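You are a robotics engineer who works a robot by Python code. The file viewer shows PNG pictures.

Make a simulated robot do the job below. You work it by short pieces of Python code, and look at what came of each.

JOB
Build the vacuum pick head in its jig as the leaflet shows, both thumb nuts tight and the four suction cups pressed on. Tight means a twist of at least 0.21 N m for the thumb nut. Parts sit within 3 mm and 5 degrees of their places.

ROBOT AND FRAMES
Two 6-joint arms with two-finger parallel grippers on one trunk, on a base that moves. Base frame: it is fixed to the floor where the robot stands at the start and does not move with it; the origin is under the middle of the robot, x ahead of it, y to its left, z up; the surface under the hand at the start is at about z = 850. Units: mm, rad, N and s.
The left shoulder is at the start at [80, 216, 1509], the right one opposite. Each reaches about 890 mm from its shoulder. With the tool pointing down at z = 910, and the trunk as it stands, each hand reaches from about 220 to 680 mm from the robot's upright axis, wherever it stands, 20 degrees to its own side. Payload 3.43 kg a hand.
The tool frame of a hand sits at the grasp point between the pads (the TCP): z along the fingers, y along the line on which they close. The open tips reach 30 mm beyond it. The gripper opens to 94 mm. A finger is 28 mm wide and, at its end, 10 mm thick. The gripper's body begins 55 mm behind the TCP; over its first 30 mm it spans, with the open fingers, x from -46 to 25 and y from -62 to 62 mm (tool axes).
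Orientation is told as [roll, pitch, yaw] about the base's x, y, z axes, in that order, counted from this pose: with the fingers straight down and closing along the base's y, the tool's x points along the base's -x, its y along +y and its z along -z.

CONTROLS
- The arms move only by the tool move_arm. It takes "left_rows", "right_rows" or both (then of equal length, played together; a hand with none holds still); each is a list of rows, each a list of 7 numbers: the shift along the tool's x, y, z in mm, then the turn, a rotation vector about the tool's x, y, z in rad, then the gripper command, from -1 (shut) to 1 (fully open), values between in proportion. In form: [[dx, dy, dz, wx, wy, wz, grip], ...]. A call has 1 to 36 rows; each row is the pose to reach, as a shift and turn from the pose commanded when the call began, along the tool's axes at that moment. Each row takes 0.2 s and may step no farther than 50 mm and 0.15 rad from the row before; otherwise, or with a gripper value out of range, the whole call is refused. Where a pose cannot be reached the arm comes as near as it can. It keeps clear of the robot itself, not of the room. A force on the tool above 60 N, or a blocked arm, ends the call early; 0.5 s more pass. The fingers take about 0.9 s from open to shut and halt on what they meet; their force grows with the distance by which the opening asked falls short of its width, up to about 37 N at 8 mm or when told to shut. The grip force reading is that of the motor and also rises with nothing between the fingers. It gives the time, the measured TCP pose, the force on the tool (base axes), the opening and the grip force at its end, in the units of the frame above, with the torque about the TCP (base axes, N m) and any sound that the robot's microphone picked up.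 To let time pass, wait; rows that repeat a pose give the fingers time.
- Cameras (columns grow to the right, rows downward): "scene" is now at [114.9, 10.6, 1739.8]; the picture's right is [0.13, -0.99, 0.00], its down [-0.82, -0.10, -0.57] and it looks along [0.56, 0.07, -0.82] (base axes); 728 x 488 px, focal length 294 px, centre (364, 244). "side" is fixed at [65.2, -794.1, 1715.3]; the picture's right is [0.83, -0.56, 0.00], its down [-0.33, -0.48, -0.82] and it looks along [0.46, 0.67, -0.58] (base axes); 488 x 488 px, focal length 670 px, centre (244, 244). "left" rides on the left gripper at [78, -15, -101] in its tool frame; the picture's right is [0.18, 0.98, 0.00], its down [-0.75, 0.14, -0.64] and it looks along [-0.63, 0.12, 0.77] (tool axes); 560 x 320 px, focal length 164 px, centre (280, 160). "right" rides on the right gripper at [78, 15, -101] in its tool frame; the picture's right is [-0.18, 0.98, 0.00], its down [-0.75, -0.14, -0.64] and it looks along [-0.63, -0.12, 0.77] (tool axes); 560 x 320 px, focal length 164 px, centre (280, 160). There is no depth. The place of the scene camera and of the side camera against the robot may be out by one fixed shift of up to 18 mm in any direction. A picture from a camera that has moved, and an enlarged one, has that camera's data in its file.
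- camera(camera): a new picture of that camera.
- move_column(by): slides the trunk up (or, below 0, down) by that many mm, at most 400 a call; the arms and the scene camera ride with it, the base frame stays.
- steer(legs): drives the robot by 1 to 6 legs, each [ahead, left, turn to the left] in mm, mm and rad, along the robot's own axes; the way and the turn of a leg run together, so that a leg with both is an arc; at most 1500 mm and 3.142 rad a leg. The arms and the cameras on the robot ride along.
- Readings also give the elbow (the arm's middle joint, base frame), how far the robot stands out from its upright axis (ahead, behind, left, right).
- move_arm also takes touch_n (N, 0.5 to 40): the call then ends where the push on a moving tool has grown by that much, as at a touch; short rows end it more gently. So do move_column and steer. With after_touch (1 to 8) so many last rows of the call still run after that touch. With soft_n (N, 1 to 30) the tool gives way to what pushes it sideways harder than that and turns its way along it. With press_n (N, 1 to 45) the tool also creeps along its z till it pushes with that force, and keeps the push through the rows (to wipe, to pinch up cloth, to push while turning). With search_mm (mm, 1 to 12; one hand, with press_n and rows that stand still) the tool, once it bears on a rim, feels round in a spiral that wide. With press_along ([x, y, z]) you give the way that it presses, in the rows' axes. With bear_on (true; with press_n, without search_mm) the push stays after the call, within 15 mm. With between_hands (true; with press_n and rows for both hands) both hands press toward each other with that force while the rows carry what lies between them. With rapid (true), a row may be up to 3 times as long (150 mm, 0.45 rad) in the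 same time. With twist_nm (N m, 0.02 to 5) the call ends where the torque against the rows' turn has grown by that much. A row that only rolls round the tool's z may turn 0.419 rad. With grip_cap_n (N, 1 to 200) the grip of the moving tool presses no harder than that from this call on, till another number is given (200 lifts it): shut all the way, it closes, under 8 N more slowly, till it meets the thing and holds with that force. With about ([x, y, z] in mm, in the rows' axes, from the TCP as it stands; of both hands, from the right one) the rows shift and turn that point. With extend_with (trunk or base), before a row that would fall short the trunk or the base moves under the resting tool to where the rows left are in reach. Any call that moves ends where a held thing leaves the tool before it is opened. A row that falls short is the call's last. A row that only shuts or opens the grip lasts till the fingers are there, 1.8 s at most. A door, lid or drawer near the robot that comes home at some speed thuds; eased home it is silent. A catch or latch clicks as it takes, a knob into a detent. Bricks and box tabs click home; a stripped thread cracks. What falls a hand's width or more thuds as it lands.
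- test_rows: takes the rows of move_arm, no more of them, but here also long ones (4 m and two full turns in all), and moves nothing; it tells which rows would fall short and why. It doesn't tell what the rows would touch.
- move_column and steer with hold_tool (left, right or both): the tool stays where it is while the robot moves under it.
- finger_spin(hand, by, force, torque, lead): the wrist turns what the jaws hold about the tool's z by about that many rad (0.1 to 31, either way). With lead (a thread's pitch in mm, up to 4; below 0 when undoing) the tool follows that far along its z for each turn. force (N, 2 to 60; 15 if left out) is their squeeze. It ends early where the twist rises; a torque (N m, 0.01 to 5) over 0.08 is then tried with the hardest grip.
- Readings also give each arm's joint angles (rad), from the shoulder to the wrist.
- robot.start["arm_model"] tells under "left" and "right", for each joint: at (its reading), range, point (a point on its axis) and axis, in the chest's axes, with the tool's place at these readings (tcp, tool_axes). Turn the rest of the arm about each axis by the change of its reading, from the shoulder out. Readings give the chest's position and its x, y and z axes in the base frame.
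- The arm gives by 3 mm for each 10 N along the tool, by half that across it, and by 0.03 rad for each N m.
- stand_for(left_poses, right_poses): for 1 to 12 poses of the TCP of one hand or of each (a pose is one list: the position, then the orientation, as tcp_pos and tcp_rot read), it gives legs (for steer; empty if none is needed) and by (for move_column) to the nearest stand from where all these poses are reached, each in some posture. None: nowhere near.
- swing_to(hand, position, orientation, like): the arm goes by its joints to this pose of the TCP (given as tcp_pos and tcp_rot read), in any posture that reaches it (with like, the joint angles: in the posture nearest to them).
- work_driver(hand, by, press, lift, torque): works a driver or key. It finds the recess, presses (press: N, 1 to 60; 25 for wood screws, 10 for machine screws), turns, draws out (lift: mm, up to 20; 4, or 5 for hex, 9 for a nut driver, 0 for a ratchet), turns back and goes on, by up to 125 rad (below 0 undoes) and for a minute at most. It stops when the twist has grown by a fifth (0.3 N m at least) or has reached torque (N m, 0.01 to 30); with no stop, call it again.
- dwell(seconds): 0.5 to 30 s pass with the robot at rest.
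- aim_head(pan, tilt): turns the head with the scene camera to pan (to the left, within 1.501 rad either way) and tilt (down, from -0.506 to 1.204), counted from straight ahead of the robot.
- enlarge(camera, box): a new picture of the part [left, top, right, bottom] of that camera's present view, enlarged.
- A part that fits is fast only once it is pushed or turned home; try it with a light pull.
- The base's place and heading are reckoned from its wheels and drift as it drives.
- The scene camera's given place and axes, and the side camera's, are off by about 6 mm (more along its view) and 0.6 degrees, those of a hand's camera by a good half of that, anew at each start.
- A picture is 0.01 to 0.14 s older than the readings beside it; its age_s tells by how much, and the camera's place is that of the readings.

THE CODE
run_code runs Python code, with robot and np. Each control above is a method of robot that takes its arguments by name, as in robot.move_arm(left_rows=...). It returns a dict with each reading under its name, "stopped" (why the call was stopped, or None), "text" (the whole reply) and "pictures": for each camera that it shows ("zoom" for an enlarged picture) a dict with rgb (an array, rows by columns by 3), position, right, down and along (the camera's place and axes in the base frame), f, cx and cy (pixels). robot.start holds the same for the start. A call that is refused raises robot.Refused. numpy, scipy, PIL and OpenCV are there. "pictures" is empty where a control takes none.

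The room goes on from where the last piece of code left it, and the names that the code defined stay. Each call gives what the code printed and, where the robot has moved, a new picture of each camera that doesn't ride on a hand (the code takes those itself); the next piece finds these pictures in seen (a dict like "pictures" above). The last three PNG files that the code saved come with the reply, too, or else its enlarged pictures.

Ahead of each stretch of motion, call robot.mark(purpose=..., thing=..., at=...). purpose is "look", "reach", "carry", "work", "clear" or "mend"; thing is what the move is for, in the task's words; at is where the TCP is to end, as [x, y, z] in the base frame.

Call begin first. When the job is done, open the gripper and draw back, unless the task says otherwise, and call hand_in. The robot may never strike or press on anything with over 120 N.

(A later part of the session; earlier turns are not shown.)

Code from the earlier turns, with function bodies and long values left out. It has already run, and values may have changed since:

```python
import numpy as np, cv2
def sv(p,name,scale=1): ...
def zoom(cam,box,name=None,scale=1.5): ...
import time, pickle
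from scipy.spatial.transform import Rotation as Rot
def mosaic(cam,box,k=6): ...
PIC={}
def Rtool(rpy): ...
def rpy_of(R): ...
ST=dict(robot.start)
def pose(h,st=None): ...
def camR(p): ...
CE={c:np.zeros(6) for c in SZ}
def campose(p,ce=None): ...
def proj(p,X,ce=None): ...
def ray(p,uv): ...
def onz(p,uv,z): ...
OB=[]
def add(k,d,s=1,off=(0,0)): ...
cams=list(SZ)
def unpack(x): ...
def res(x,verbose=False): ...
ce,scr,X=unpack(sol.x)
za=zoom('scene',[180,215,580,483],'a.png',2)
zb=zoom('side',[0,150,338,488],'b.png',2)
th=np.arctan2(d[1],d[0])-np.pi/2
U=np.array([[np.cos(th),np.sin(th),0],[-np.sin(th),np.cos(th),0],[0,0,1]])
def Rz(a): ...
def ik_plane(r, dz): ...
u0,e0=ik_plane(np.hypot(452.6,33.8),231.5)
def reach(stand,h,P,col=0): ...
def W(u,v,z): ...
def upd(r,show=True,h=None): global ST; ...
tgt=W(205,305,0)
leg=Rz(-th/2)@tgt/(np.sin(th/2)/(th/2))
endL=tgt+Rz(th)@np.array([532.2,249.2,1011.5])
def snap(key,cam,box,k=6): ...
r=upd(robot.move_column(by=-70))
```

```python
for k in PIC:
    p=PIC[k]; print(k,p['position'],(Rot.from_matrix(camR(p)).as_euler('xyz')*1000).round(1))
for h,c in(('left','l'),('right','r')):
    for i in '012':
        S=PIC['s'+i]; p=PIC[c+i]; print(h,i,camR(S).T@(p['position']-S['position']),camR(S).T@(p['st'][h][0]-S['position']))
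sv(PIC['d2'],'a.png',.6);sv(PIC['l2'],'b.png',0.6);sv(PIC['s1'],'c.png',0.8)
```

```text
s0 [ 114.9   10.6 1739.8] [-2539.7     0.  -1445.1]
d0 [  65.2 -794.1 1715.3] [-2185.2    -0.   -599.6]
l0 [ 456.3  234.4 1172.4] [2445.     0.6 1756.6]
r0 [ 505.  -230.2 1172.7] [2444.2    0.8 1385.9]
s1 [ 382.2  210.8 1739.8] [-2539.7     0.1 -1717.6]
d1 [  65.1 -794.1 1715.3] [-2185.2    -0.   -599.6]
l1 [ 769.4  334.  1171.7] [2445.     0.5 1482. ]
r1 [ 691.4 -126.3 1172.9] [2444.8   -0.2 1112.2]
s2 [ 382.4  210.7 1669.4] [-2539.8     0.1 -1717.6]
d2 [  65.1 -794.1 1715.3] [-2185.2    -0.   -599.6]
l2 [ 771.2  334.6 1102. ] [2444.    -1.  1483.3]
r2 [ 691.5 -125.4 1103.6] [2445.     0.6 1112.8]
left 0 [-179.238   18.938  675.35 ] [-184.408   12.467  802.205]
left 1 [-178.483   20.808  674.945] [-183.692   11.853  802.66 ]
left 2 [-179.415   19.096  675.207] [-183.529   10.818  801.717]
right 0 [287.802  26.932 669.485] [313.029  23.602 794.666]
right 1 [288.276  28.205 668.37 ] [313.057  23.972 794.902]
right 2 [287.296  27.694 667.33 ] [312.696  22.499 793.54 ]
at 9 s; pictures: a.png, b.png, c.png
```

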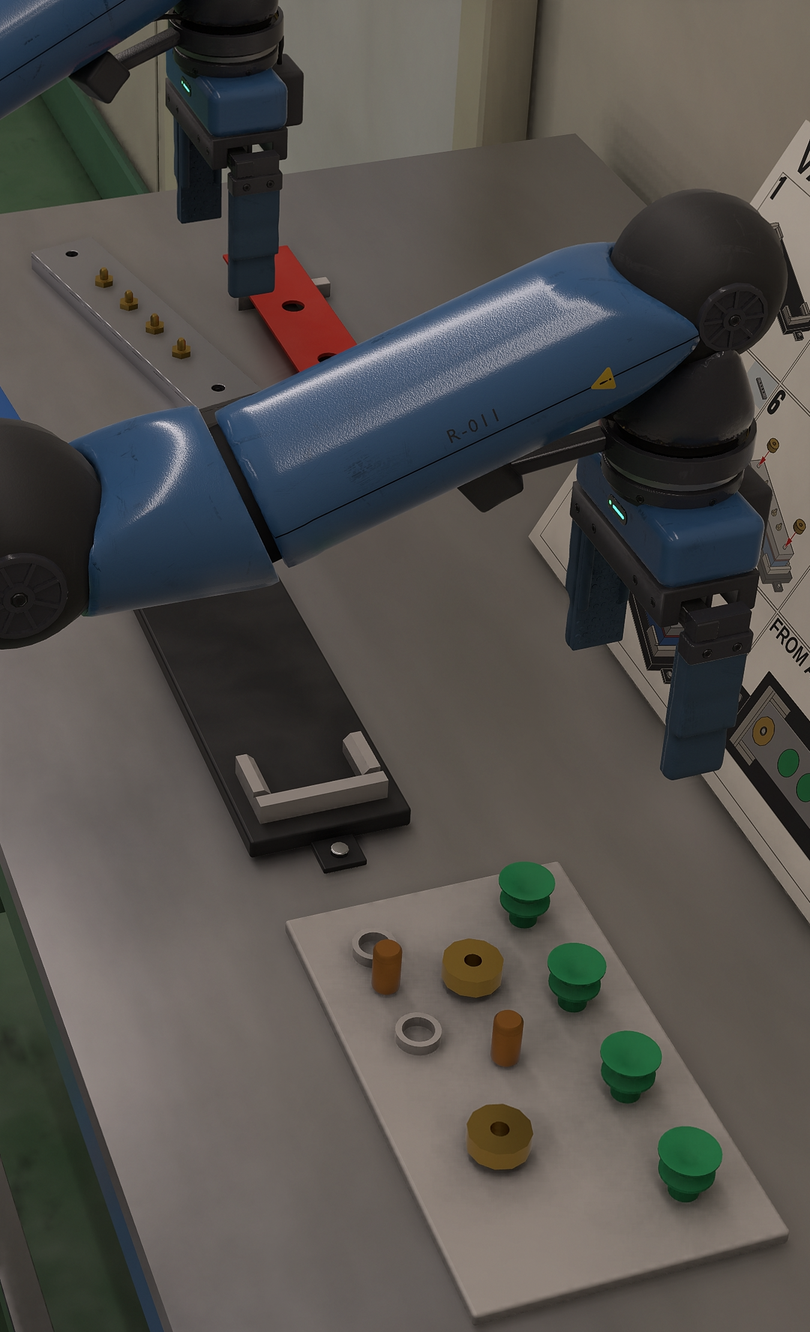

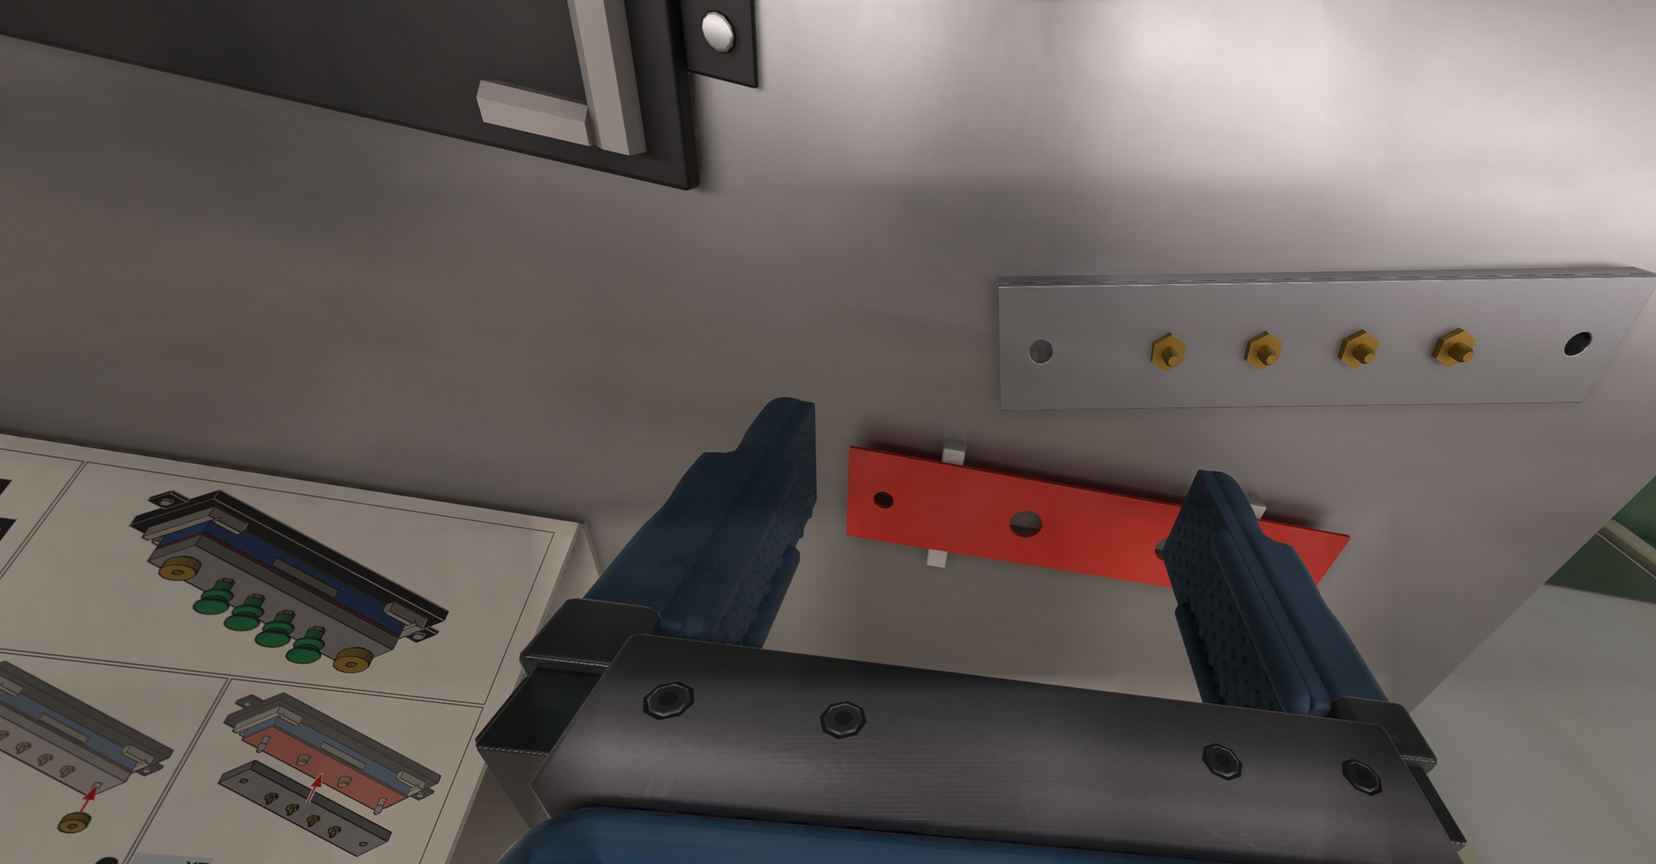

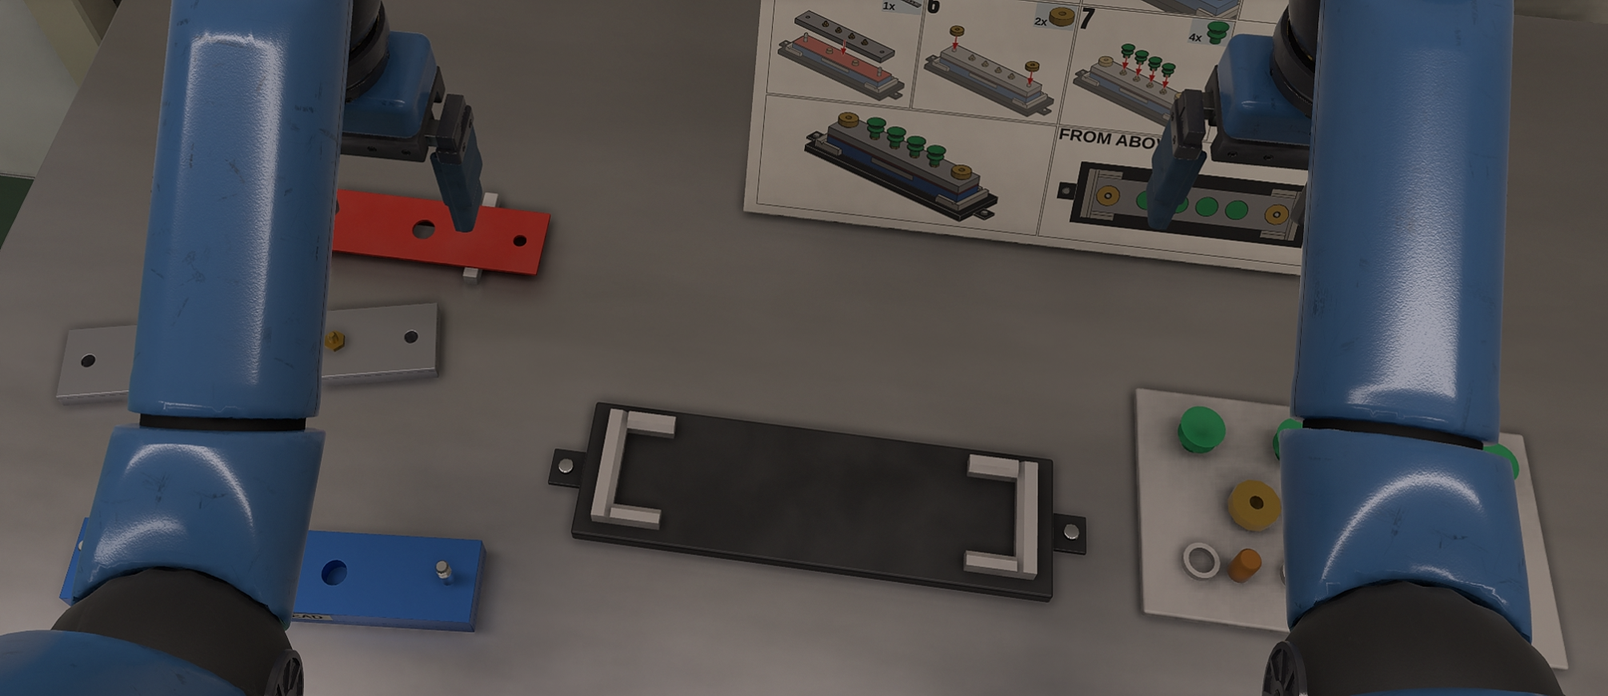

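```python
AM=robot.start['arm_model']
def fk_chest(h,q):
    m=AM[h]; p=np.array(m['tcp'],float); R=np.array(m['tool_axes'],float).T
    u_,s_,vt=np.linalg.svd(R); R=u_@vt
    for j in range(6,-1,-1):
        ax=np.array(m['axis'][j],float)
        if np.linalg.norm(ax)<.5: continue
        Rj=Rot.from_rotvec(ax/np.linalg.norm(ax)*(q[j]-m['at'][j])).as_matrix(); o=np.array(m['point'][j])
        p=o+Rj@(p-o); R=Rj@R
    return p,R
# chest from the scene camera (head fixed)
Rc0=Rot.from_rotvec([0,0.0003,0]).as_matrix(); pc0=np.array([0.2,0,1507.8])
S0p,S0R=PIC['s0']['position'].copy(),camR(PIC['s0'])
def chest(S):
    dR=camR(S)@S0R.T; return S['position']+dR@(pc0-S0p),dR@Rc0
def fk(h,q,S):
    c,Rc=chest(S); p,R=fk_chest(h,q); return c+Rc@p,Rc@R
Q={0:{h:AM[h]['at'] for h in AM},1:{'left':[0.075,0.323,0,1.682,0,-2.005,-0.075],'right':[0.059,0.452,0,1.482,0,-1.934,-0.059]},2:{h:list(ST[h+'_joint angles']) for h in AM}}
STATES={}
for i in range(3):
    STATES[i]={}
    for h in AM:
        p,R=fk(h,Q[i][h],PIC['s%d'%i]); pr,Rr=PIC['s%d'%i]['st'][h]; c,Rc=PIC['s%d'%i]['hc'][h]
        STATES[i][h]=dict(fk=(p,R),rd=(pr,Rr),hc=(c,Rc),q=Q[i][h],grip=94.0)
        print(i,h,pr-p,Rot.from_matrix(Rr@R.T).as_rotvec()*1000,R.T@(c-p),Rot.from_matrix(R.T@Rc).as_euler('xyz')*1000)
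    for c in 'sdlr': PIC[c+str(i)]['si']=i
```

```text
0 left [-0.069 -0.2    0.16 ] [ 1.  -0.1 -0. ] [  75.979  -15.    -101.052] [-696.667   -0.611 1384.946]
0 right [ 0.431 -0.9    0.074] [-1.999  1.001 -0.899] [  75.771   14.892 -101.374] [-697.353   -0.817 1755.577]
1 left [ 0.457 -1.28   0.44 ] [0.204 0.926 0.479] [  77.634  -16.267 -100.636] [-696.673   -0.531 1387.099]
1 right [ 0.248 -0.88  -0.331] [ 0.924 -0.219  1.579] [  77.168   14.38  -101.571] [-696.733    0.152 1756.856]
2 left [ 0.672 -0.546  0.288] [0.194 0.788 0.477] [ 76.531 -14.261 -99.874] [-697.821    0.927 1385.827]
2 right [ 0.888 -0.639  1.005] [ 0.914 -0.357  1.577] [  77.3     15.322 -102.097] [-696.709   -0.637 1756.201]
at 9 s; pictures: none, as the robot has not moved
```

```python
import scipy.ndimage as ndi
MOUNT={'left':(np.array([77.,-15,-101]),Rot.from_euler('xyz',[-.697,0,1.3855]).as_matrix()),'right':(np.array([77.,15,-101]),Rot.from_euler('xyz',[-.697,0,np.pi-1.3855]).as_matrix())}
P={}; PR={}   # parameters, priors
def par(n,v,s,force=False):
    if n not in P or force: P[n]=float(v); PR[n]=(float(v),float(s))
def par6(n,sp,sr):
    sp=np.broadcast_to(sp,3); sr=np.broadcast_to(sr,3)
    for i in range(3): par(f'{n}.{i}',0,sp[i]); par(f'{n}.{i+3}',0,sr[i])
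def g6(P,n): return np.array([P[f'{n}.{i}'] for i in range(6)])
def rv(w): return cv2.Rodrigues(np.asarray(w,float))[0]
def Rz(a): c,s=np.cos(a),np.sin(a); return np.array([[c,-s,0],[s,c,0],[0,0,1.]])
par6('c.scene',[12,12,14],.008);par6('c.side',[12,12,14],.008);par6('c.left',[2,2,3],.004);par6('c.right',[2,2,3],.004)
for c in cams:
    for i in range(6): P[f'c.{c}.{i}']=CE[c][i]
par6('base0',[5,5,.1],[.0002,.0002,.01])
def reg_state(si):
    for h in AM: par6(f'h.{h}.{STATES[si][h].setdefault("id",si)}',.25,.0005)
for i in range(3): reg_state(i)
def toolpose(P,si,h):
    p,R=STATES[si][h]['fk']; e=g6(P,f'h.{h}.{STATES[si][h]["id"]}'); p=p+e[:3]; R=rv(e[3:])@R
    if si==0: b=g6(P,'base0'); B=rv(b[3:]); p=B@p+b[:3]; R=B@R
    return p,R
def cpose(P,k):
    p=PIC[k]; c=p['cam']
    if c in MOUNT:
        t,R=toolpose(P,p['si'],c); t=t+R@MOUNT[c][0]; R=R@MOUNT[c][1]
    else:
        if 'R' not in p: p['R']=camR(p)
        t,R=p['position'],p['R']
        if c=='scene' and p['si']==0: b=g6(P,'base0'); B=rv(b[3:]); t=B@t+b[:3]; R=B@R
    e=g6(P,'c.'+c); return t+R@e[:3],R@rv(e[3:])
def prj(P,k,Xw):
    p=PIC[k]; c,R=cpose(P,k); q=(np.asarray(Xw,float)-c)@R; z=np.maximum(q[...,2],1e-3)
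    return np.stack([p['cx']+p['f']*q[...,0]/z,p['cy']+p['f']*q[...,1]/z],-1)
def unp(k,uv,z):
    p=PIC[k]; c,R=cpose(P,k); d=R@np.array([(uv[0]-p['cx'])/p['f'],(uv[1]-p['cy'])/p['f'],1]); return c+d*(z-c[2])/d[2]
# instances: level on something (x,y,th + z function), free (6 dof) or held (6 dof in the tool)
INST={}
def level(n,x,y,t,zf,st=.2): par(n+'.x',x,20);par(n+'.y',y,20);par(n+'.t',t,st);INST[n]=('level',zf)
def ipose(P,n,si=None):
    I=INST[n]
    if I[0]=='level': return np.array([P[n+'.x'],P[n+'.y'],I[1](P)]),Rz(P[n+'.t'])
    if I[0]=='tool': return toolpose(P,si,I[1])
    e=g6(P,n); p=I[2]+e[:3]; R=rv(e[3:])@I[3]
    if I[0]=='held': t,Rt=toolpose(P,si,I[1]); return t+Rt@p,Rt@R
    return p,R
INST['Tl']=('tool','left');INST['Tr']=('tool','right')
class Trk(dict):
    def __getitem__(s,k): s.used.add(k); return dict.__getitem__(s,k)
MEAS={}   # key -> dict(k, inst, f(P)->local pts, uv, n or None, sig)
def mres(P,m):
    if 'raw' in m: return np.atleast_1d(m['raw'](P))
    t,R=ipose(P,m['inst'],PIC[m['k']]['si'])
    L=m['f'](P,m['t'],R.T@(cpose(P,m['k'])[0]-t)) if m.get('sil') else m['f'](P,m['t'])
    e=prj(P,m['k'],L@R.T+t)-m['uv']
    return (e.ravel() if m['n'] is None else (e*m['n']).sum(1))/m['sig']
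def solve(it=4,only=None,free=None,verbose=True):
    global SD,COV,IDX
    T=Trk(P); ms=[m for k,m in MEAS.items() if only is None or only(k,m)]
    for m in ms:
        if 'dep' not in m: T.used=set(); mres(T,m); m['dep']=sorted(T.used)
    ns=[n for n in P if free is None or free(n)]; idx={n:i for i,n in enumerate(ns)}
    for _ in range(it):
        H=np.diag([1/PR[n][1]**2 for n in ns]); g=np.array([(P[n]-PR[n][0])/PR[n][1]**2 for n in ns]); cost=0;cnt=0
        for m in ms:
            dep=[n for n in m['dep'] if n in idx]
            if not dep: continue
            r0=mres(P,m); J=np.empty((len(r0),len(dep)))
            for j,n in enumerate(dep):
                v=P[n]; P[n]=v+1e-5; J[:,j]=(mres(P,m)-r0)/1e-5; P[n]=v
            c2=r0@r0; w=1/(1+c2/9) ; cost+=9*np.log1p(c2/9); cnt+=1
            ii=[idx[n] for n in dep]; H[np.ix_(ii,ii)]+=w*J.T@J; g[ii]+=w*J.T@r0
        s=1/np.sqrt(np.diag(H)); dx=-s*np.linalg.solve(H*s*s[:,None],g*s)
        for n,d in zip(ns,dx): P[n]+=d
    COV=np.linalg.inv(H*s*s[:,None])*s*s[:,None]; IDX=idx; SD=dict(zip(ns,np.sqrt(np.diag(COV))))
    if verbose: print('cost %.1f groups %d'%(cost,cnt))
def show(*pre):
    for p in pre: print(', '.join(f"{n}={P[n]:.{4 if PR[n][1]<.24 else 2}f}({SD.get(n,0):.{4 if PR[n][1]<.24 else 2}f})" for n in P if n.startswith(p)))
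for n,v,s in [('z0',849,5),('tr.h',4,2),('j.bl',162,3),('j.bh',5,3),('b.L',125,3),('b.W',25,2),('b.H',22,3),('s.l',108.5,3),('s.h',25,3),('s.r',4,1),('h.l',38,3),('b.hr',8,1),('g.z',12,3),('g.T',2,1),('g.L',125,3),('g.W',25,2),('g.r1',5,1),('g.r2',8,1),('p.H',12,3),('p.L',125,3),('p.W',25,2),('p.r',5,1),('p.bs',36,3),('p.bh',13,3),('n.z',17,3),('n.r',4,1),('i.H',28,3),('u.H',28,3),('u.R',14,2),('r.H',7,3),('T.x',21,3),('T.a',39.5,2),('T.b',21.7,2),('T.z',-62,3)]: par(n,v,s)
zt=lambda P:P['z0']; ztr=lambda P:P['z0']+P['tr.h']
def mid(a,b): d=X[a]-X[b]; m=(X[a]+X[b])/2; return m[0],m[1],np.arctan2(d[1],d[0])-np.pi/2
level('jig',*mid('boltL','boltR'),zt);level('blue0',*mid('studL','studR'),zt);level('gas0',*mid('g1','g4'),lambda P:P['z0']+P['g.z']-P['g.T']);level('pl0',*mid('pL','pR'),zt)
for n in('nut1','nut2','pin1','pin2','cup1','cup2','cup3','cup4','ring1','ring2'): level(n,X[n][0],X[n][1],th,ztr,.2 if n[0]=='n' else 1e-4)
sg={'L':1,'R':-1,'N':-1,'F':1}
PT={}
for s in 'LR':
    PT['bolt'+s]=('jig',lambda P,s=sg[s]:(0,s*P['j.bl'],P['j.bh']))
    PT['stud'+s]=('blue0',lambda P,s=sg[s]:(0,s*P['s.l'],P['b.H']+P['s.h']))
    PT['bh'+s]=('blue0',lambda P,s=sg[s]:(0,s*P['h.l'],P['b.H']))
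    PT['p'+s]=('pl0',lambda P,s=sg[s]:(0,s*P['s.l'],P['p.H']))
    for a in 'NF':
        PT['b'+a+s]=('blue0',lambda P,s=sg[s],a=sg[a]:(a*P['b.W'],s*P['b.L'],P['b.H']))
        PT['b'+a+s+'b']=('blue0',lambda P,s=sg[s],a=sg[a]:(a*P['b.W'],s*P['b.L'],0))
        PT['p'+a+s]=('pl0',lambda P,s=sg[s],a=sg[a]:(a*P['p.W'],s*P['p.L'],P['p.H']))
        PT['g'+a+s]=('gas0',lambda P,s=sg[s],a=sg[a]:(a*P['g.W'],s*P['g.L'],P['g.T']))
for n,s,q in(('g1',1,'s.l'),('g2',1,'h.l'),('g3',-1,'h.l'),('g4',-1,'s.l')): PT[n]=('gas0',lambda P,s=s,q=q:(0,s*P[q],P['g.T']))
for i in range(4):
    PT['barb%d'%i]=('pl0',lambda P,i=i:(0,(i-1.5)*P['p.bs'],P['p.H']+P['p.bh']))
    for h in 'lr': PT[f'T{h}{i}']=('T'+h,lambda P,i=i:(P['T.x'],[-P['T.a'],-P['T.b'],P['T.b'],P['T.a']][i],P['T.z']))
for n,q in(('nut','n.z'),('pin','i.H'),('cup','u.H'),('ring','r.H')):
    for i in range(1,5):
        if n+str(i) in INST: PT[n+str(i)]=(n+str(i),lambda P,q=q:(0,0,P[q]))
add('s2',dict(boltL=(603,422.5),boltR=(1144,491.5),g3=(453,175),g4=(555,187),gFR=(588,158),gNR=(572,221),pL=(94,312),pR=(438.5,287),pNL=(60,350),pFR=(466,252),pNR=(465,320),studL=(84,505),studR=(468,527),bFL=(85,477),bNL=(59,562),bFR=(514,500),bNR=(501,586),ring1=(1284,521.5),cup1=(1284.5,381),cup4=(1597.5,420)),.8)
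add('s1',dict(boltL=(565.5,465.5),boltR=(1071.5,531.5),g3=(423.5,229.5),g4=(520,240.5),gFR=(550,213),pL=(88,360.5),pR=(411,337),studR=(442,567),bhR=(334,572),ring1=(1202,560.5),cup1=(1203,428),nut1=(1256.5,502),pin1=(1249,560)),.8)
add('l1',dict(boltL=(782,44),pR=(1034,303.5),pL=(1473,297),g4=(902.5,435),g3=(1022.5,457),g2=(1146,480),gFR=(871,467),pFR=(1002,354),pNL=(1534,240),barb0=(1140,308),barb1=(1219,307.5),barb2=(1299,306),barb3=(1379,304.5)),.6)
add('l2',dict(boltL=(717.5,32),pR=(1041,351.5),pL=(1578,343.5),g4=(883.5,499.5),g3=(1026,524),gFR=(847,535),pFR=(1002,409),barb0=(1172,360),barb1=(1269,358.5),barb2=(1367,356.5),barb3=(1466,354.5)),.6)
add('r1',dict(nut2=(76,17),nut1=(364.5,56),pin2=(228,72),cup1=(473.5,169),cup2=(334,198.5),cup3=(202,226.5),cup4=(77,253)),.6)
add('d2',dict(cup1=(527,881),Tr3=(580,507),Tr2=(600,531),Tr1=(652,591),Tr0=(675,617)) if False else dict(cup1=(527,881)),.6)
for k,n,uv in OB: MEAS[(k,'pt',n)]=dict(k=k,inst=PT[n][0],f=lambda P,t,f=PT[n][1]:np.array([f(P)]),t=None,uv=uv[None],n=None,sig=2.5 if k[0] in 'lr' else 1.5)
t=time.time(); solve(8); print(time.time()-t)
show('c.scene','c.side','c.left','c.right','base0','z0','tr.','j.','b.','s.','h.l','g.','p.','n.','i.','u.','T.','jig','blue0','gas0','pl0')
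for key,m in MEAS.items():
    e=mres(P,m)
    if e@e>3: print(key,(e*m['sig']).round(1))
```

```text
cost 104.7 groups 168
1.9758870601654053
c.scene.0=11.54(1.32), c.scene.3=-0.0019(0.0014), c.scene.1=-6.72(1.68), c.scene.4=-0.0011(0.0014), c.scene.2=19.35(1.76), c.scene.5=0.0075(0.0009)
c.side.0=19.29(2.24), c.side.3=-0.0056(0.0009), c.side.1=5.04(1.60), c.side.4=-0.0067(0.0014), c.side.2=-2.99(2.20), c.side.5=-0.0048(0.0013)
c.left.0=0.52(0.29), c.left.3=0.0019(0.0017), c.left.1=0.64(1.22), c.left.4=0.0046(0.0012), c.left.2=0.49(1.61), c.left.5=-0.0010(0.0011)
c.right.0=2.62(0.30), c.right.3=0.0004(0.0018), c.right.1=-0.80(1.22), c.right.4=-0.0008(0.0011), c.right.2=-2.25(1.61), c.right.5=0.0024(0.0011)
base0.0=-2.78(0.48), base0.3=0.0000(0.0002), base0.1=-2.14(0.79), base0.4=0.0001(0.0002), base0.2=-0.0333(0.0990), base0.5=0.0048(0.0007)
z0=847.05(1.66)
tr.h=4.28(1.30)
j.bl=162.80(0.28), j.bh=5.13(0.81)
b.L=125.64(0.33), b.W=24.75(0.22), b.H=21.00(0.65), b.hr=8.00(1.00)
s.l=108.70(0.25), s.h=24.94(0.48), s.r=4.00(1.00)
h.left.0.0=0.23(0.22), h.left.0.3=0.0005(0.0005), h.left.0.1=0.52(0.22), h.left.0.4=-0.0001(0.0005), h.left.0.2=0.09(0.23), h.left.0.5=0.0003(0.0005), h.left.1.0=-0.15(0.21), h.left.1.3=-0.0004(0.0005), h.left.1.1=-0.40(0.21), h.left.1.4=0.0002(0.0005), h.left.1.2=-0.05(0.23), h.left.1.5=-0.0001(0.0005), h.left.2.0=-0.20(0.20), h.left.2.3=-0.0001(0.0005), h.left.2.1=-0.05(0.21), h.left.2.4=0.0001(0.0005), h.left.2.2=-0.11(0.23), h.left.2.5=-0.0001(0.0005), h.l=38.27(0.29)
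g.z=12.46(0.82), g.T=2.00(1.00), g.L=125.52(0.41), g.W=24.83(0.32), g.r1=5.00(1.00), g.r2=8.00(1.00)
p.H=11.70(0.76), p.L=125.44(0.33), p.W=24.87(0.26), p.r=5.00(1.00), p.bs=38.39(0.25), p.bh=10.95(0.65)
n.z=17.18(1.26), n.r=4.00(1.00)
i.H=27.63(1.26)
u.H=27.60(1.26), u.R=14.00(2.00)
T.x=21.51(1.41), T.a=39.53(0.20), T.b=21.67(0.13), T.z=-62.12(1.47)
jig.x=704.64(1.41), jig.y=89.96(0.52), jig.t=-0.2908(0.0016)
blue0.x=705.64(1.45), blue0.y=428.26(0.68), blue0.t=-0.2115(0.0018)
gas0.x=951.06(1.52), gas0.y=366.59(0.62), gas0.t=-0.2869(0.0024)
pl0.x=863.90(1.47), pl0.y=449.89(0.66), pl0.t=-0.0713(0.0017)
('s0', 'pt', 'bNRb') [1.6 2.5]
('s0', 'pt', 'Tl0') [3.  1.9]
('s2', 'pt', 'bNR') [-2.6  0.7]
('r1', 'pt', 'cup1') [-5.  -0.1]
at 9 s; pictures: none, as the robot has not moved
```

```python
def line(fa,fb,faces=None,n=24):
    return dict(kind='line',f=lambda P,t:np.outer(1-t,fa(P))+np.outer(t,fb(P)),t=np.linspace(.04,.96,n),faces=faces)
def circ(fc,fr,n=28,arc=None,poly=None):
    def f(P,t):
        r=fr(P)
        if poly: w=2*np.pi/poly; r=r*np.cos(w/2)/np.cos((t%w)-w/2)
        return np.array(fc(P),float)+np.stack([r*np.cos(t),r*np.sin(t),0*t],1)
    t=np.arange(n)*2*np.pi/n
    if poly: t=np.concatenate([(i+np.array([.25,.5,.75]))*2*np.pi/poly for i in range(poly)])
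    return dict(kind='circ',f=f,t=t,arc=arc,c=fc)
def silh(fc,fr,fz,side,n=8):
    def f(P,t,cl):
        c=np.array(fc(P),float); d=cl[:2]-c[:2]; D=np.hypot(*d); r=fr(P); a=np.arctan2(d[1],d[0])+side*np.arccos(min(r/D,1)); z0_,z1=fz(P)
        return np.stack([c[0]+r*np.cos(a)+0*t,c[1]+r*np.sin(a)+0*t,z0_+(z1-z0_)*t],1)
    return dict(kind='line',f=f,t=np.linspace(0,1,n),sil=True,faces=None)
def box(M,W_,L_,H_,bottom=True):
    for s in(1,-1):
        for hf,(a,b) in enumerate(((-1,0),(0,1))):
            M[f'tl{s}{hf}']=line(lambda P,s=s,a=a:(s*P[W_],a*P[L_],P[H_]),lambda P,s=s,b=b:(s*P[W_],b*P[L_],P[H_]))
            if bottom: M[f'bl{s}{hf}']=line(lambda P,s=s,a=a:(s*P[W_],a*P[L_],0),lambda P,s=s,b=b:(s*P[W_],b*P[L_],0),[(s,0,0)])
            else: M[f'tl{s}{hf}']['faces']=[(-s,0,0)]; M[f'bl{s}{hf}']=line(lambda P,s=s,a=a:(s*P[W_],a*P[L_],0),lambda P,s=s,b=b:(s*P[W_],b*P[L_],0),[(s,0,0)])
        M[f'te{s}']=line(lambda P,s=s:(-P[W_],s*P[L_],P[H_]),lambda P,s=s:(P[W_],s*P[L_],P[H_]),None if bottom else [(0,-s,0)],16)
        M[f'be{s}']=line(lambda P,s=s:(-P[W_],s*P[L_],0),lambda P,s=s:(P[W_],s*P[L_],0),[(0,s,0)],16)
MOD={n:{} for n in('jig','blue','gas','pl','nut','pin','cup','ring')}
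box(MOD['blue'],'b.W','b.L','b.H');box(MOD['gas'],'g.W','g.L','g.T',False);box(MOD['pl'],'p.W','p.L','p.H')
for n,v,s in [('s.rt',3,1),('p.br',2.1,1),('p.bR',2.9,1),('p.hR',7.5,1),('p.hh',4,1),('n.R',15,1),('i.rt',5.7,1),('i.R',7,1),('r.R',11.3,1),('r.r',8,1),('u.rs',7,1),('j.br',4.4,1),('j.wh',20,3),('j.h',10,3),('j.eo',137,3),('j.ei',129,3),('j.ew',34,3),('j.so',34,3),('j.si',29,3),('j.sl',96,3)]: par(n,v,s)
for s in(1,-1):
    MOD['blue'][f'h{s}']=circ(lambda P,s=s:(0,s*P['h.l'],P['b.H']),lambda P:P['b.hr'])
    MOD['blue'][f'st{s}']=circ(lambda P,s=s:(0,s*P['s.l'],P['b.H']+P['s.h']),lambda P:P['s.rt'],16)
    for sd_ in(1,-1): MOD['blue'][f'ss{s}{sd_}']=silh(lambda P,s=s:(0,s*P['s.l']),lambda P:P['s.r'],lambda P:(P['b.H']+3,P['b.H']+P['s.h']-3),sd_,12)
    MOD['gas'][f'h{s}']=circ(lambda P,s=s:(0,s*P['h.l'],P['g.T']),lambda P:P['g.r2'])
    MOD['gas'][f's{s}']=circ(lambda P,s=s:(0,s*P['s.l'],P['g.T']),lambda P:P['g.r1'])
    MOD['pl'][f's{s}']=circ(lambda P,s=s:(0,s*P['s.l'],P['p.H']),lambda P:P['p.r'])
    J=MOD['jig']
    J[f'eo{s}']=line(lambda P,s=s:(-P['j.ew'],s*P['j.eo'],P['j.wh']),lambda P,s=s:(P['j.ew'],s*P['j.eo'],P['j.wh']))
    J[f'eb{s}']=line(lambda P,s=s:(-P['j.ew'],s*P['j.eo'],P['j.h']),lambda P,s=s:(P['j.ew'],s*P['j.eo'],P['j.h']),[(0,s,0)])
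    for a in(1,-1):
        J[f'so{s}{a}']=line(lambda P,s=s,a=a:(a*P['j.so'],s*P['j.sl'],P['j.wh']),lambda P,s=s,a=a:(a*P['j.so'],s*124,P['j.wh']),None,12)
        J[f'sb{s}{a}']=line(lambda P,s=s,a=a:(a*P['j.so'],s*P['j.sl'],P['j.h']),lambda P,s=s,a=a:(a*P['j.so'],s*124,P['j.h']),[(a,0,0)],12)
        J[f'sib{s}{a}']=line(lambda P,s=s,a=a:(a*P['j.sib'],s*P['j.sl'],P['j.h']),lambda P,s=s,a=a:(a*P['j.sib'],s*115,P['j.h']),[(-a,0,0)],12)
    J[f'eib{s}']=line(lambda P,s=s:(-18,s*P['j.eib'],P['j.h']),lambda P,s=s:(18,s*P['j.eib'],P['j.h']),[(0,-s,0)])
par('j.sib',25.7,2);par('j.eib',126.5,2)
for i in range(4): MOD['pl'][f'bt{i}']=circ(lambda P,i=i:(0,(i-1.5)*P['p.bs'],P['p.H']+P['p.bh']),lambda P:P['p.br'],16)
MOD['nut']['h']=circ(lambda P:(0,0,P['n.z']),lambda P:P['n.r'])
MOD['pin']['t']=circ(lambda P:(0,0,P['i.H']),lambda P:P['i.rt'])
for sd_ in(1,-1): MOD['pin'][f's{sd_}']=silh(lambda P:(0,0),lambda P:P['i.R'],lambda P:(4,P['i.H']-4),sd_,12)
MOD['cup']['t']=circ(lambda P:(0,0,P['u.H']),lambda P:P['u.R'],40)
MOD['ring']['i']=circ(lambda P:(0,0,P['r.H']),lambda P:P['r.r']);MOD['ring']['o']=circ(lambda P:(0,0,P['r.H']),lambda P:P['r.R'])
import re
def mtype(inst): return re.match('[a-z]+',inst).group(0)
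def prim_px(k,inst,pr,t=None):
    t=pr['t'] if t is None else t
    o,R=ipose(P,inst,PIC[k]['si']); c,Rc=cpose(P,k); cl=R.T@(c-o)
    g=(lambda t:pr['f'](P,t,cl)) if pr.get('sil') else (lambda t:pr['f'](P,t))
    L=g(t); uv=prj(P,k,L@R.T+o); d=prj(P,k,g(t+1e-4)@R.T+o)-uv; d/=np.linalg.norm(d,axis=1)[:,None]+1e-12
    ok=((L@R.T+o-c)@Rc)[:,2]>10
    if pr.get('faces'): ok&=np.all([(cl-L)@np.array(f_)>0.03*np.linalg.norm(cl-L,axis=1) for f_ in pr['faces']],0)
    if pr.get('arc'):
        cc=np.array(pr['c'](P),float); v=(cl-cc)[:2]; v/=np.linalg.norm(v); ok&=pr['arc']*(np.stack([np.cos(t),np.sin(t)],1)@v)>.05
    H,W_=PIC[k]['rgb'].shape[:2]; ok&=(uv[:,0]>8)&(uv[:,1]>8)&(uv[:,0]<W_-8)&(uv[:,1]<H-8)
    return uv,d,ok
def overlay(k,insts,name=None,pad=25,scale=None,boxp=None,gain=1.4,meas=True):
    pts=[]
    for inst in insts:
        for pn,pr in MOD[mtype(inst)].items():
            uv,d,ok=prim_px(k,inst,pr); pts.append(uv[ok])
    A=np.concatenate(pts); H,W_=PIC[k]['rgb'].shape[:2]
    l,t_,r_,b=boxp or [max(int(A[:,0].min())-pad,0),max(int(A[:,1].min())-pad,0),min(int(A[:,0].max())+pad,W_),min(int(A[:,1].max())+pad,H)]
    scale=scale or min(1500/(r_-l),1000/(b-t_),5)
    im=np.clip(PIC[k]['rgb'][t_:b,l:r_]*gain,0,255).astype(np.uint8); im=cv2.resize(im,None,fx=scale,fy=scale,interpolation=cv2.INTER_CUBIC if scale>1 else cv2.INTER_AREA)
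    def dot(q,col,r): cv2.circle(im,(int(((q[0]-l)*scale-.5)*16),int(((q[1]-t_)*scale-.5)*16)),r,col,-1,cv2.LINE_AA,4)
    for q in A: dot(q,(255,0,255),18)
    if meas:
        for key,m in MEAS.items():
            if key[0]==k and key[1] in insts:
                for q in m['uv']: dot(q,(255,255,0),14)
    if name: sv(im,name)
    return im
overlay('s2',['jig','blue0'],'a.png');overlay('l2',['jig','gas0','pl0'],'b.png');overlay('d1',['jig','nut1','nut2','pin1','pin2','cup1','cup4','ring2'],'c.png',scale=1)
```

```text
at 9 s; pictures: a.png, b.png, c.png
```

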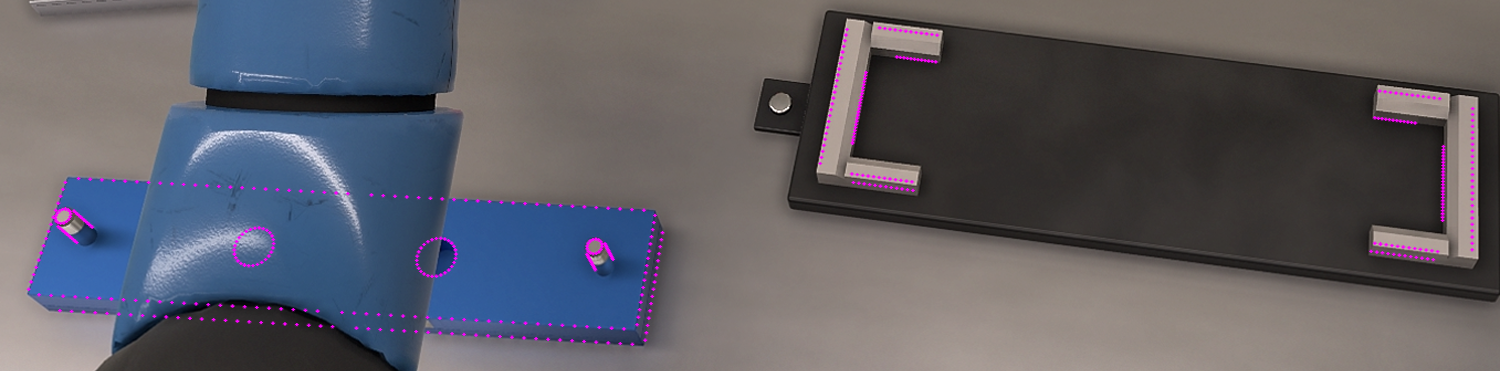

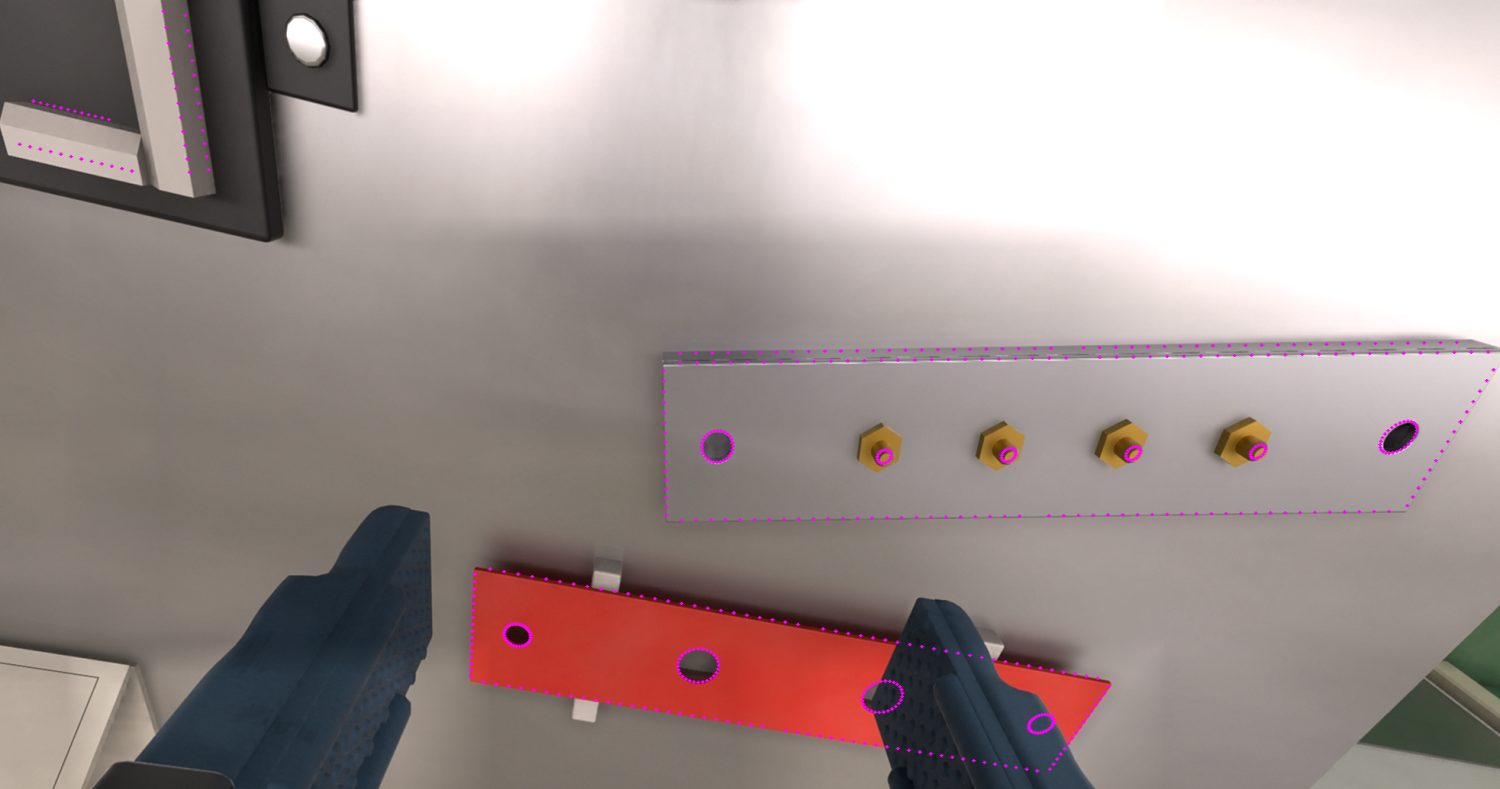

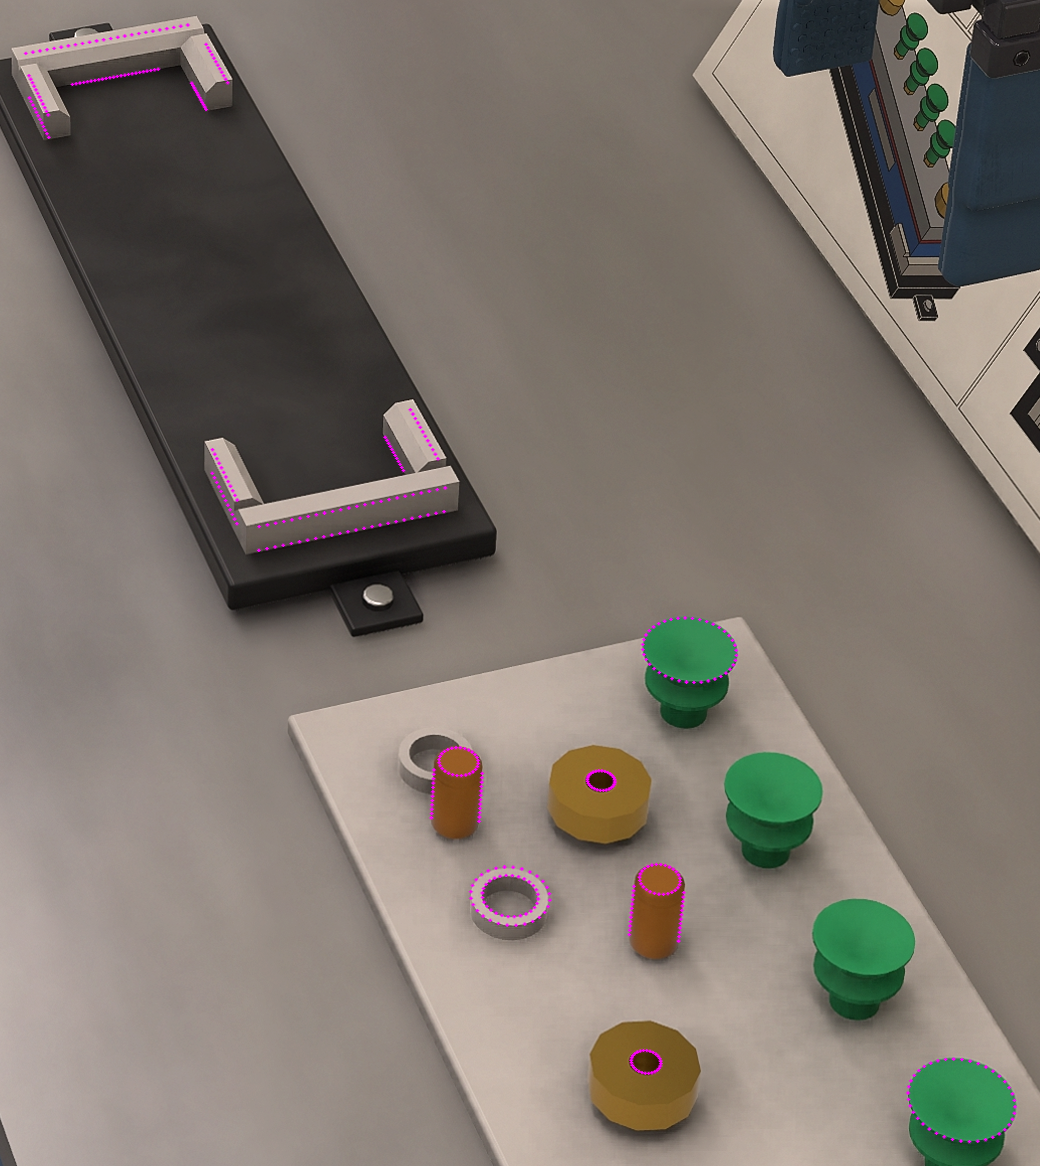

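```python
par('j.wh',24,3,True);par('j.so',35,3,True);par('j.eo',137.5,3,True);par('p.r',4.5,1,True);par('g.r1',4.7,1,True)
def measure(k,inst,rad=5,which=None,thr=2.0,minfrac=.5,verbose=False,sig=None):
    p=PIC[k]
    if 'sm' not in p: p['sm']=cv2.GaussianBlur(p['rgb'].astype(np.float32),(0,0),.8)
    cnt=0
    for pn,pr in MOD[mtype(inst)].items():
        if which and not re.fullmatch(which,pn): continue
        MEAS.pop((k,inst,pn),None)
        uv,d,ok=prim_px(k,inst,pr)
        if ok.sum()<5: continue
        uv,d,t=uv[ok],d[ok],pr['t'][ok]; n=np.stack([d[:,1],-d[:,0]],1)
        s=np.arange(-rad-1,rad+1.01,.25); tg=np.array([-2,-1,0,1,2.]) if pr['kind']=='line' else np.array([-1,0,1.])
        G=uv[:,None,None]+s[None,:,None,None]*n[:,None,None]+tg[None,None,:,None]*d[:,None,None]-.5
        prof=np.stack([ndi.map_coordinates(p['sm'][...,c],[G[...,1],G[...,0]],order=1,mode='nearest') for c in range(3)],-1).mean(2)
        gr=np.linalg.norm(ndi.gaussian_filter1d(prof,2.5,axis=1,order=1,mode='nearest'),axis=2)*4
        j=gr[:,4:-4].argmax(1)+4; ar=np.arange(len(j)); a,b,c=gr[ar,j-1],gr[ar,j],gr[ar,j+1]
        good=(b>thr)&(b>=a)&(b>=c); off=s[j]+.25*np.clip(.5*(a-c)/np.minimum(a-2*b+c,-1e-9),-1,1)
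        if good.sum()<max(5,minfrac*len(t)): continue
        A=np.stack([np.ones(len(t)),t-t.mean()],1) if pr['kind']=='line' else np.c_[n,np.ones(len(t))]
        rng=np.random.default_rng(0); best=None; gi=np.where(good)[0]
        for _ in range(60):
            ii=rng.choice(gi,A.shape[1]+1,replace=False); x=np.linalg.lstsq(A[ii],off[ii],rcond=1e-2)[0]; e=np.abs(A@x-off); sc=(np.maximum(1-(e/.7)**2,0)*good).sum()
            if best is None or sc>best[0]: best=(sc,good&(e<.7))
        inl=best[1]
        if inl.sum()<max(5,minfrac*len(t)): continue
        sg_=(sig or (.6 if p['cam'] in MOUNT else .35))*np.sqrt(inl.sum()/(1.5 if pr['kind']=='line' else 5))
        MEAS[(k,inst,pn)]=dict(k=k,inst=inst,f=pr['f'],sil=pr.get('sil'),t=t[inl],uv=(uv+off[:,None]*n)[inl],n=n[inl],sig=sg_); cnt+=1
        if verbose: print(k,inst,pn,inl.sum(),'/',len(t),'off %.1f'%off[inl].mean())
    return cnt
def worst(lim=6,sel=None):
    for key,m in MEAS.items():
        if sel and not sel(key): continue
        e=mres(P,m)
        if e@e>lim: print(key,'chi2 %.1f mean %.1f'%(e@e,(e*m.get('sig',1)).mean()),end='; ')
    print()
tray=['nut1','nut2','pin1','pin2','cup1','cup2','cup3','cup4','ring1','ring2']
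VIS={'s0':['jig','blue0','gas0','pl0']+[t for t in tray if t!='cup4'],'d0':['jig','blue0','gas0','pl0'],'d1':['jig']+tray,'l0':['jig','blue0','nut1','pin1','ring1','ring2','cup1','cup2'],'r0':['jig','gas0','pl0']+tray,
's1':['jig','blue0','gas0','pl0','cup1','nut1','pin1','ring1'],'s2':['jig','blue0','gas0','pl0','cup1','cup4','ring1'],'l1':['jig','gas0','pl0'],'l2':['jig','gas0','pl0'],'r1':['nut1','nut2','pin2','cup1','cup2','cup3','cup4'],'r2':['nut1','nut2','pin2','cup1','cup2','cup3','cup4']}
for rad in(5,3):
    for k,L in VIS.items():
        for inst in L: measure(k,inst,rad*(1.3 if k[0] in 'lr' else .8))
    solve(4)
show('c.scene','c.side','c.left','c.right','base0','z0','tr.','j.','b.','s.','g.','p.','n.','i.','u.','T.','jig','blue0','gas0','pl0'); print(P['h.l'])
worst()
overlay('s2',['jig','blue0'],'a.png');overlay('r0',['jig','gas0','pl0'],'b.png');overlay('d0',['blue0','pl0'],'c.png')
```

```text
cost 996.3 groups 499
cost 772.6 groups 515
c.scene.0=9.03(0.50), c.scene.3=-0.0003(0.0004), c.scene.1=-6.26(1.27), c.scene.4=0.0010(0.0005), c.scene.2=20.96(1.64), c.scene.5=0.0077(0.0005)
c.side.0=18.00(1.54), c.side.3=-0.0040(0.0003), c.side.1=5.97(1.24), c.side.4=-0.0054(0.0006), c.side.2=1.01(1.29), c.side.5=-0.0063(0.0005)
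c.left.0=0.66(0.28), c.left.3=-0.0004(0.0007), c.left.1=0.49(1.22), c.left.4=0.0025(0.0006), c.left.2=0.43(1.60), c.left.5=0.0004(0.0006)
c.right.0=2.65(0.28), c.right.3=0.0005(0.0008), c.right.1=-0.70(1.22), c.right.4=-0.0003(0.0006), c.right.2=-1.96(1.60), c.right.5=0.0030(0.0007)
base0.0=-2.77(0.22), base0.3=-0.0000(0.0002), base0.1=-2.14(0.45), base0.4=-0.0001(0.0002), base0.2=0.0152(0.0913), base0.5=0.0044(0.0002)
z0=846.74(1.48)
tr.h=5.40(1.20)
j.bl=162.29(0.22), j.bh=6.79(0.40), j.br=4.40(1.00), j.wh=24.13(0.12), j.h=12.00(0.13), j.eo=137.87(0.09), j.ei=129.00(3.00), j.ew=34.00(3.00), j.so=35.73(0.03), j.si=29.00(3.00), j.sl=96.00(3.00), j.sib=25.64(0.05), j.eib=126.51(0.10)
b.L=125.02(0.09), b.W=24.91(0.04), b.H=21.96(0.12), b.hr=7.64(0.05)
s.l=108.17(0.07), s.h=25.21(0.08), s.r=3.84(0.04), s.rt=2.94(0.03)
g.z=15.12(0.13), g.T=0.21(0.14), g.L=125.05(0.11), g.W=24.92(0.06), g.r1=4.63(0.04), g.r2=7.95(0.04)
p.H=14.04(0.10), p.L=124.95(0.09), p.W=24.80(0.04), p.r=4.54(0.03), p.bs=38.07(0.04), p.bh=12.21(0.06), p.br=1.78(0.02), p.bR=2.90(1.00), p.hR=7.50(1.00), p.hh=4.00(1.00)
n.z=17.55(1.20), n.r=4.27(0.03), n.R=15.00(1.00)
i.H=28.58(1.20), i.rt=5.88(0.03), i.R=6.93(0.02)
u.H=28.48(1.20), u.R=13.99(0.02), u.rs=7.00(1.00)
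T.x=21.28(1.40), T.a=39.61(0.13), T.b=21.70(0.10), T.z=-62.00(1.47)
jig.x=705.11(1.35), jig.y=90.34(0.41), jig.t=-0.2900(0.0007)
blue0.x=707.16(1.37), blue0.y=428.23(0.45), blue0.t=-0.2131(0.0007)
gas0.x=950.63(1.38), gas0.y=365.60(0.44), gas0.t=-0.2898(0.0008)
pl0.x=863.93(1.38), pl0.y=448.72(0.45), pl0.t=-0.0728(0.0007)
38.08210516793948
('s0', 'pt', 'Tl0') chi2 7.1 mean 2.8; ('d0', 'pt', 'Tl2') chi2 7.3 mean -2.8; ('s0', 'jig', 'eib1') chi2 12.0 mean 1.0; ('s0', 'jig', 'eb-1') chi2 77.3 mean -2.5; ('s0', 'blue0', 'st1') chi2 6.2 mean -0.2; ('s0', 'pl0', 'be-1') chi2 17.5 mean 1.2; ('s0', 'pl0', 's1') chi2 21.1 mean -0.6; ('s0', 'pl0', 'bt0') chi2 49.2 mean 0.5; ('s0', 'pin1', 't') chi2 68.0 mean 1.1; ('s0', 'pin1', 's1') chi2 7.9 mean -0.6; ('s0', 'pin2', 't') chi2 61.2 mean 0.9; ('s0', 'pin2', 's1') chi2 11.0 mean -0.8; ('d0', 'jig', 'so1-1') chi2 15.4 mean -0.7; ('d0', 'blue0', 'be-1') chi2 6.3 mean -0.7; ('d0', 'blue0', 'ss1-1') chi2 11.2 mean 0.5; ('d0', 'gas0', 'bl-10') chi2 24.0 mean 1.1; ('d0', 'pl0', 'bt2') chi2 35.8 mean 0.5; ('d0', 'pl0', 'bt3') chi2 30.4 mean 0.4; ('d1', 'jig', 'eib1') chi2 11.2 mean 1.0; ('l0', 'jig', 'eib-1') chi2 11.6 mean -1.7; ('l0', 'blue0', 'h-1') chi2 6.5 mean -0.3; ('r0', 'pin2', 't') chi2 70.8 mean 2.0; ('s1', 'blue0', 'ss-11') chi2 19.4 mean -0.5; ('s1', 'pin1', 't') chi2 10.5 mean 0.4; ('s2', 'jig', 'eib-1') chi2 26.3 mean 1.5; ('s2', 'blue0', 'h-1') chi2 11.2 mean 0.2; ('s2', 'blue0', 'ss-11') chi2 17.7 mean -0.6; ('s2', 'cup1', 't') chi2 7.1 mean 0.0; ('l1', 'jig', 'sib11') chi2 57.2 mean 3.7; ('l1', 'pl0', 's-1') chi2 8.3 mean 0.6; ('l1', 'pl0', 'bt2') chi2 36.3 mean 1.1; ('l2', 'pl0', 's1') chi2 11.9 mean 0.6; ('l2', 'pl0', 's-1') chi2 10.3 mean 0.8; ('r1', 'pin2', 't') chi2 14.2 mean 0.6;
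at 9 s; pictures: a.png, b.png, c.png
```

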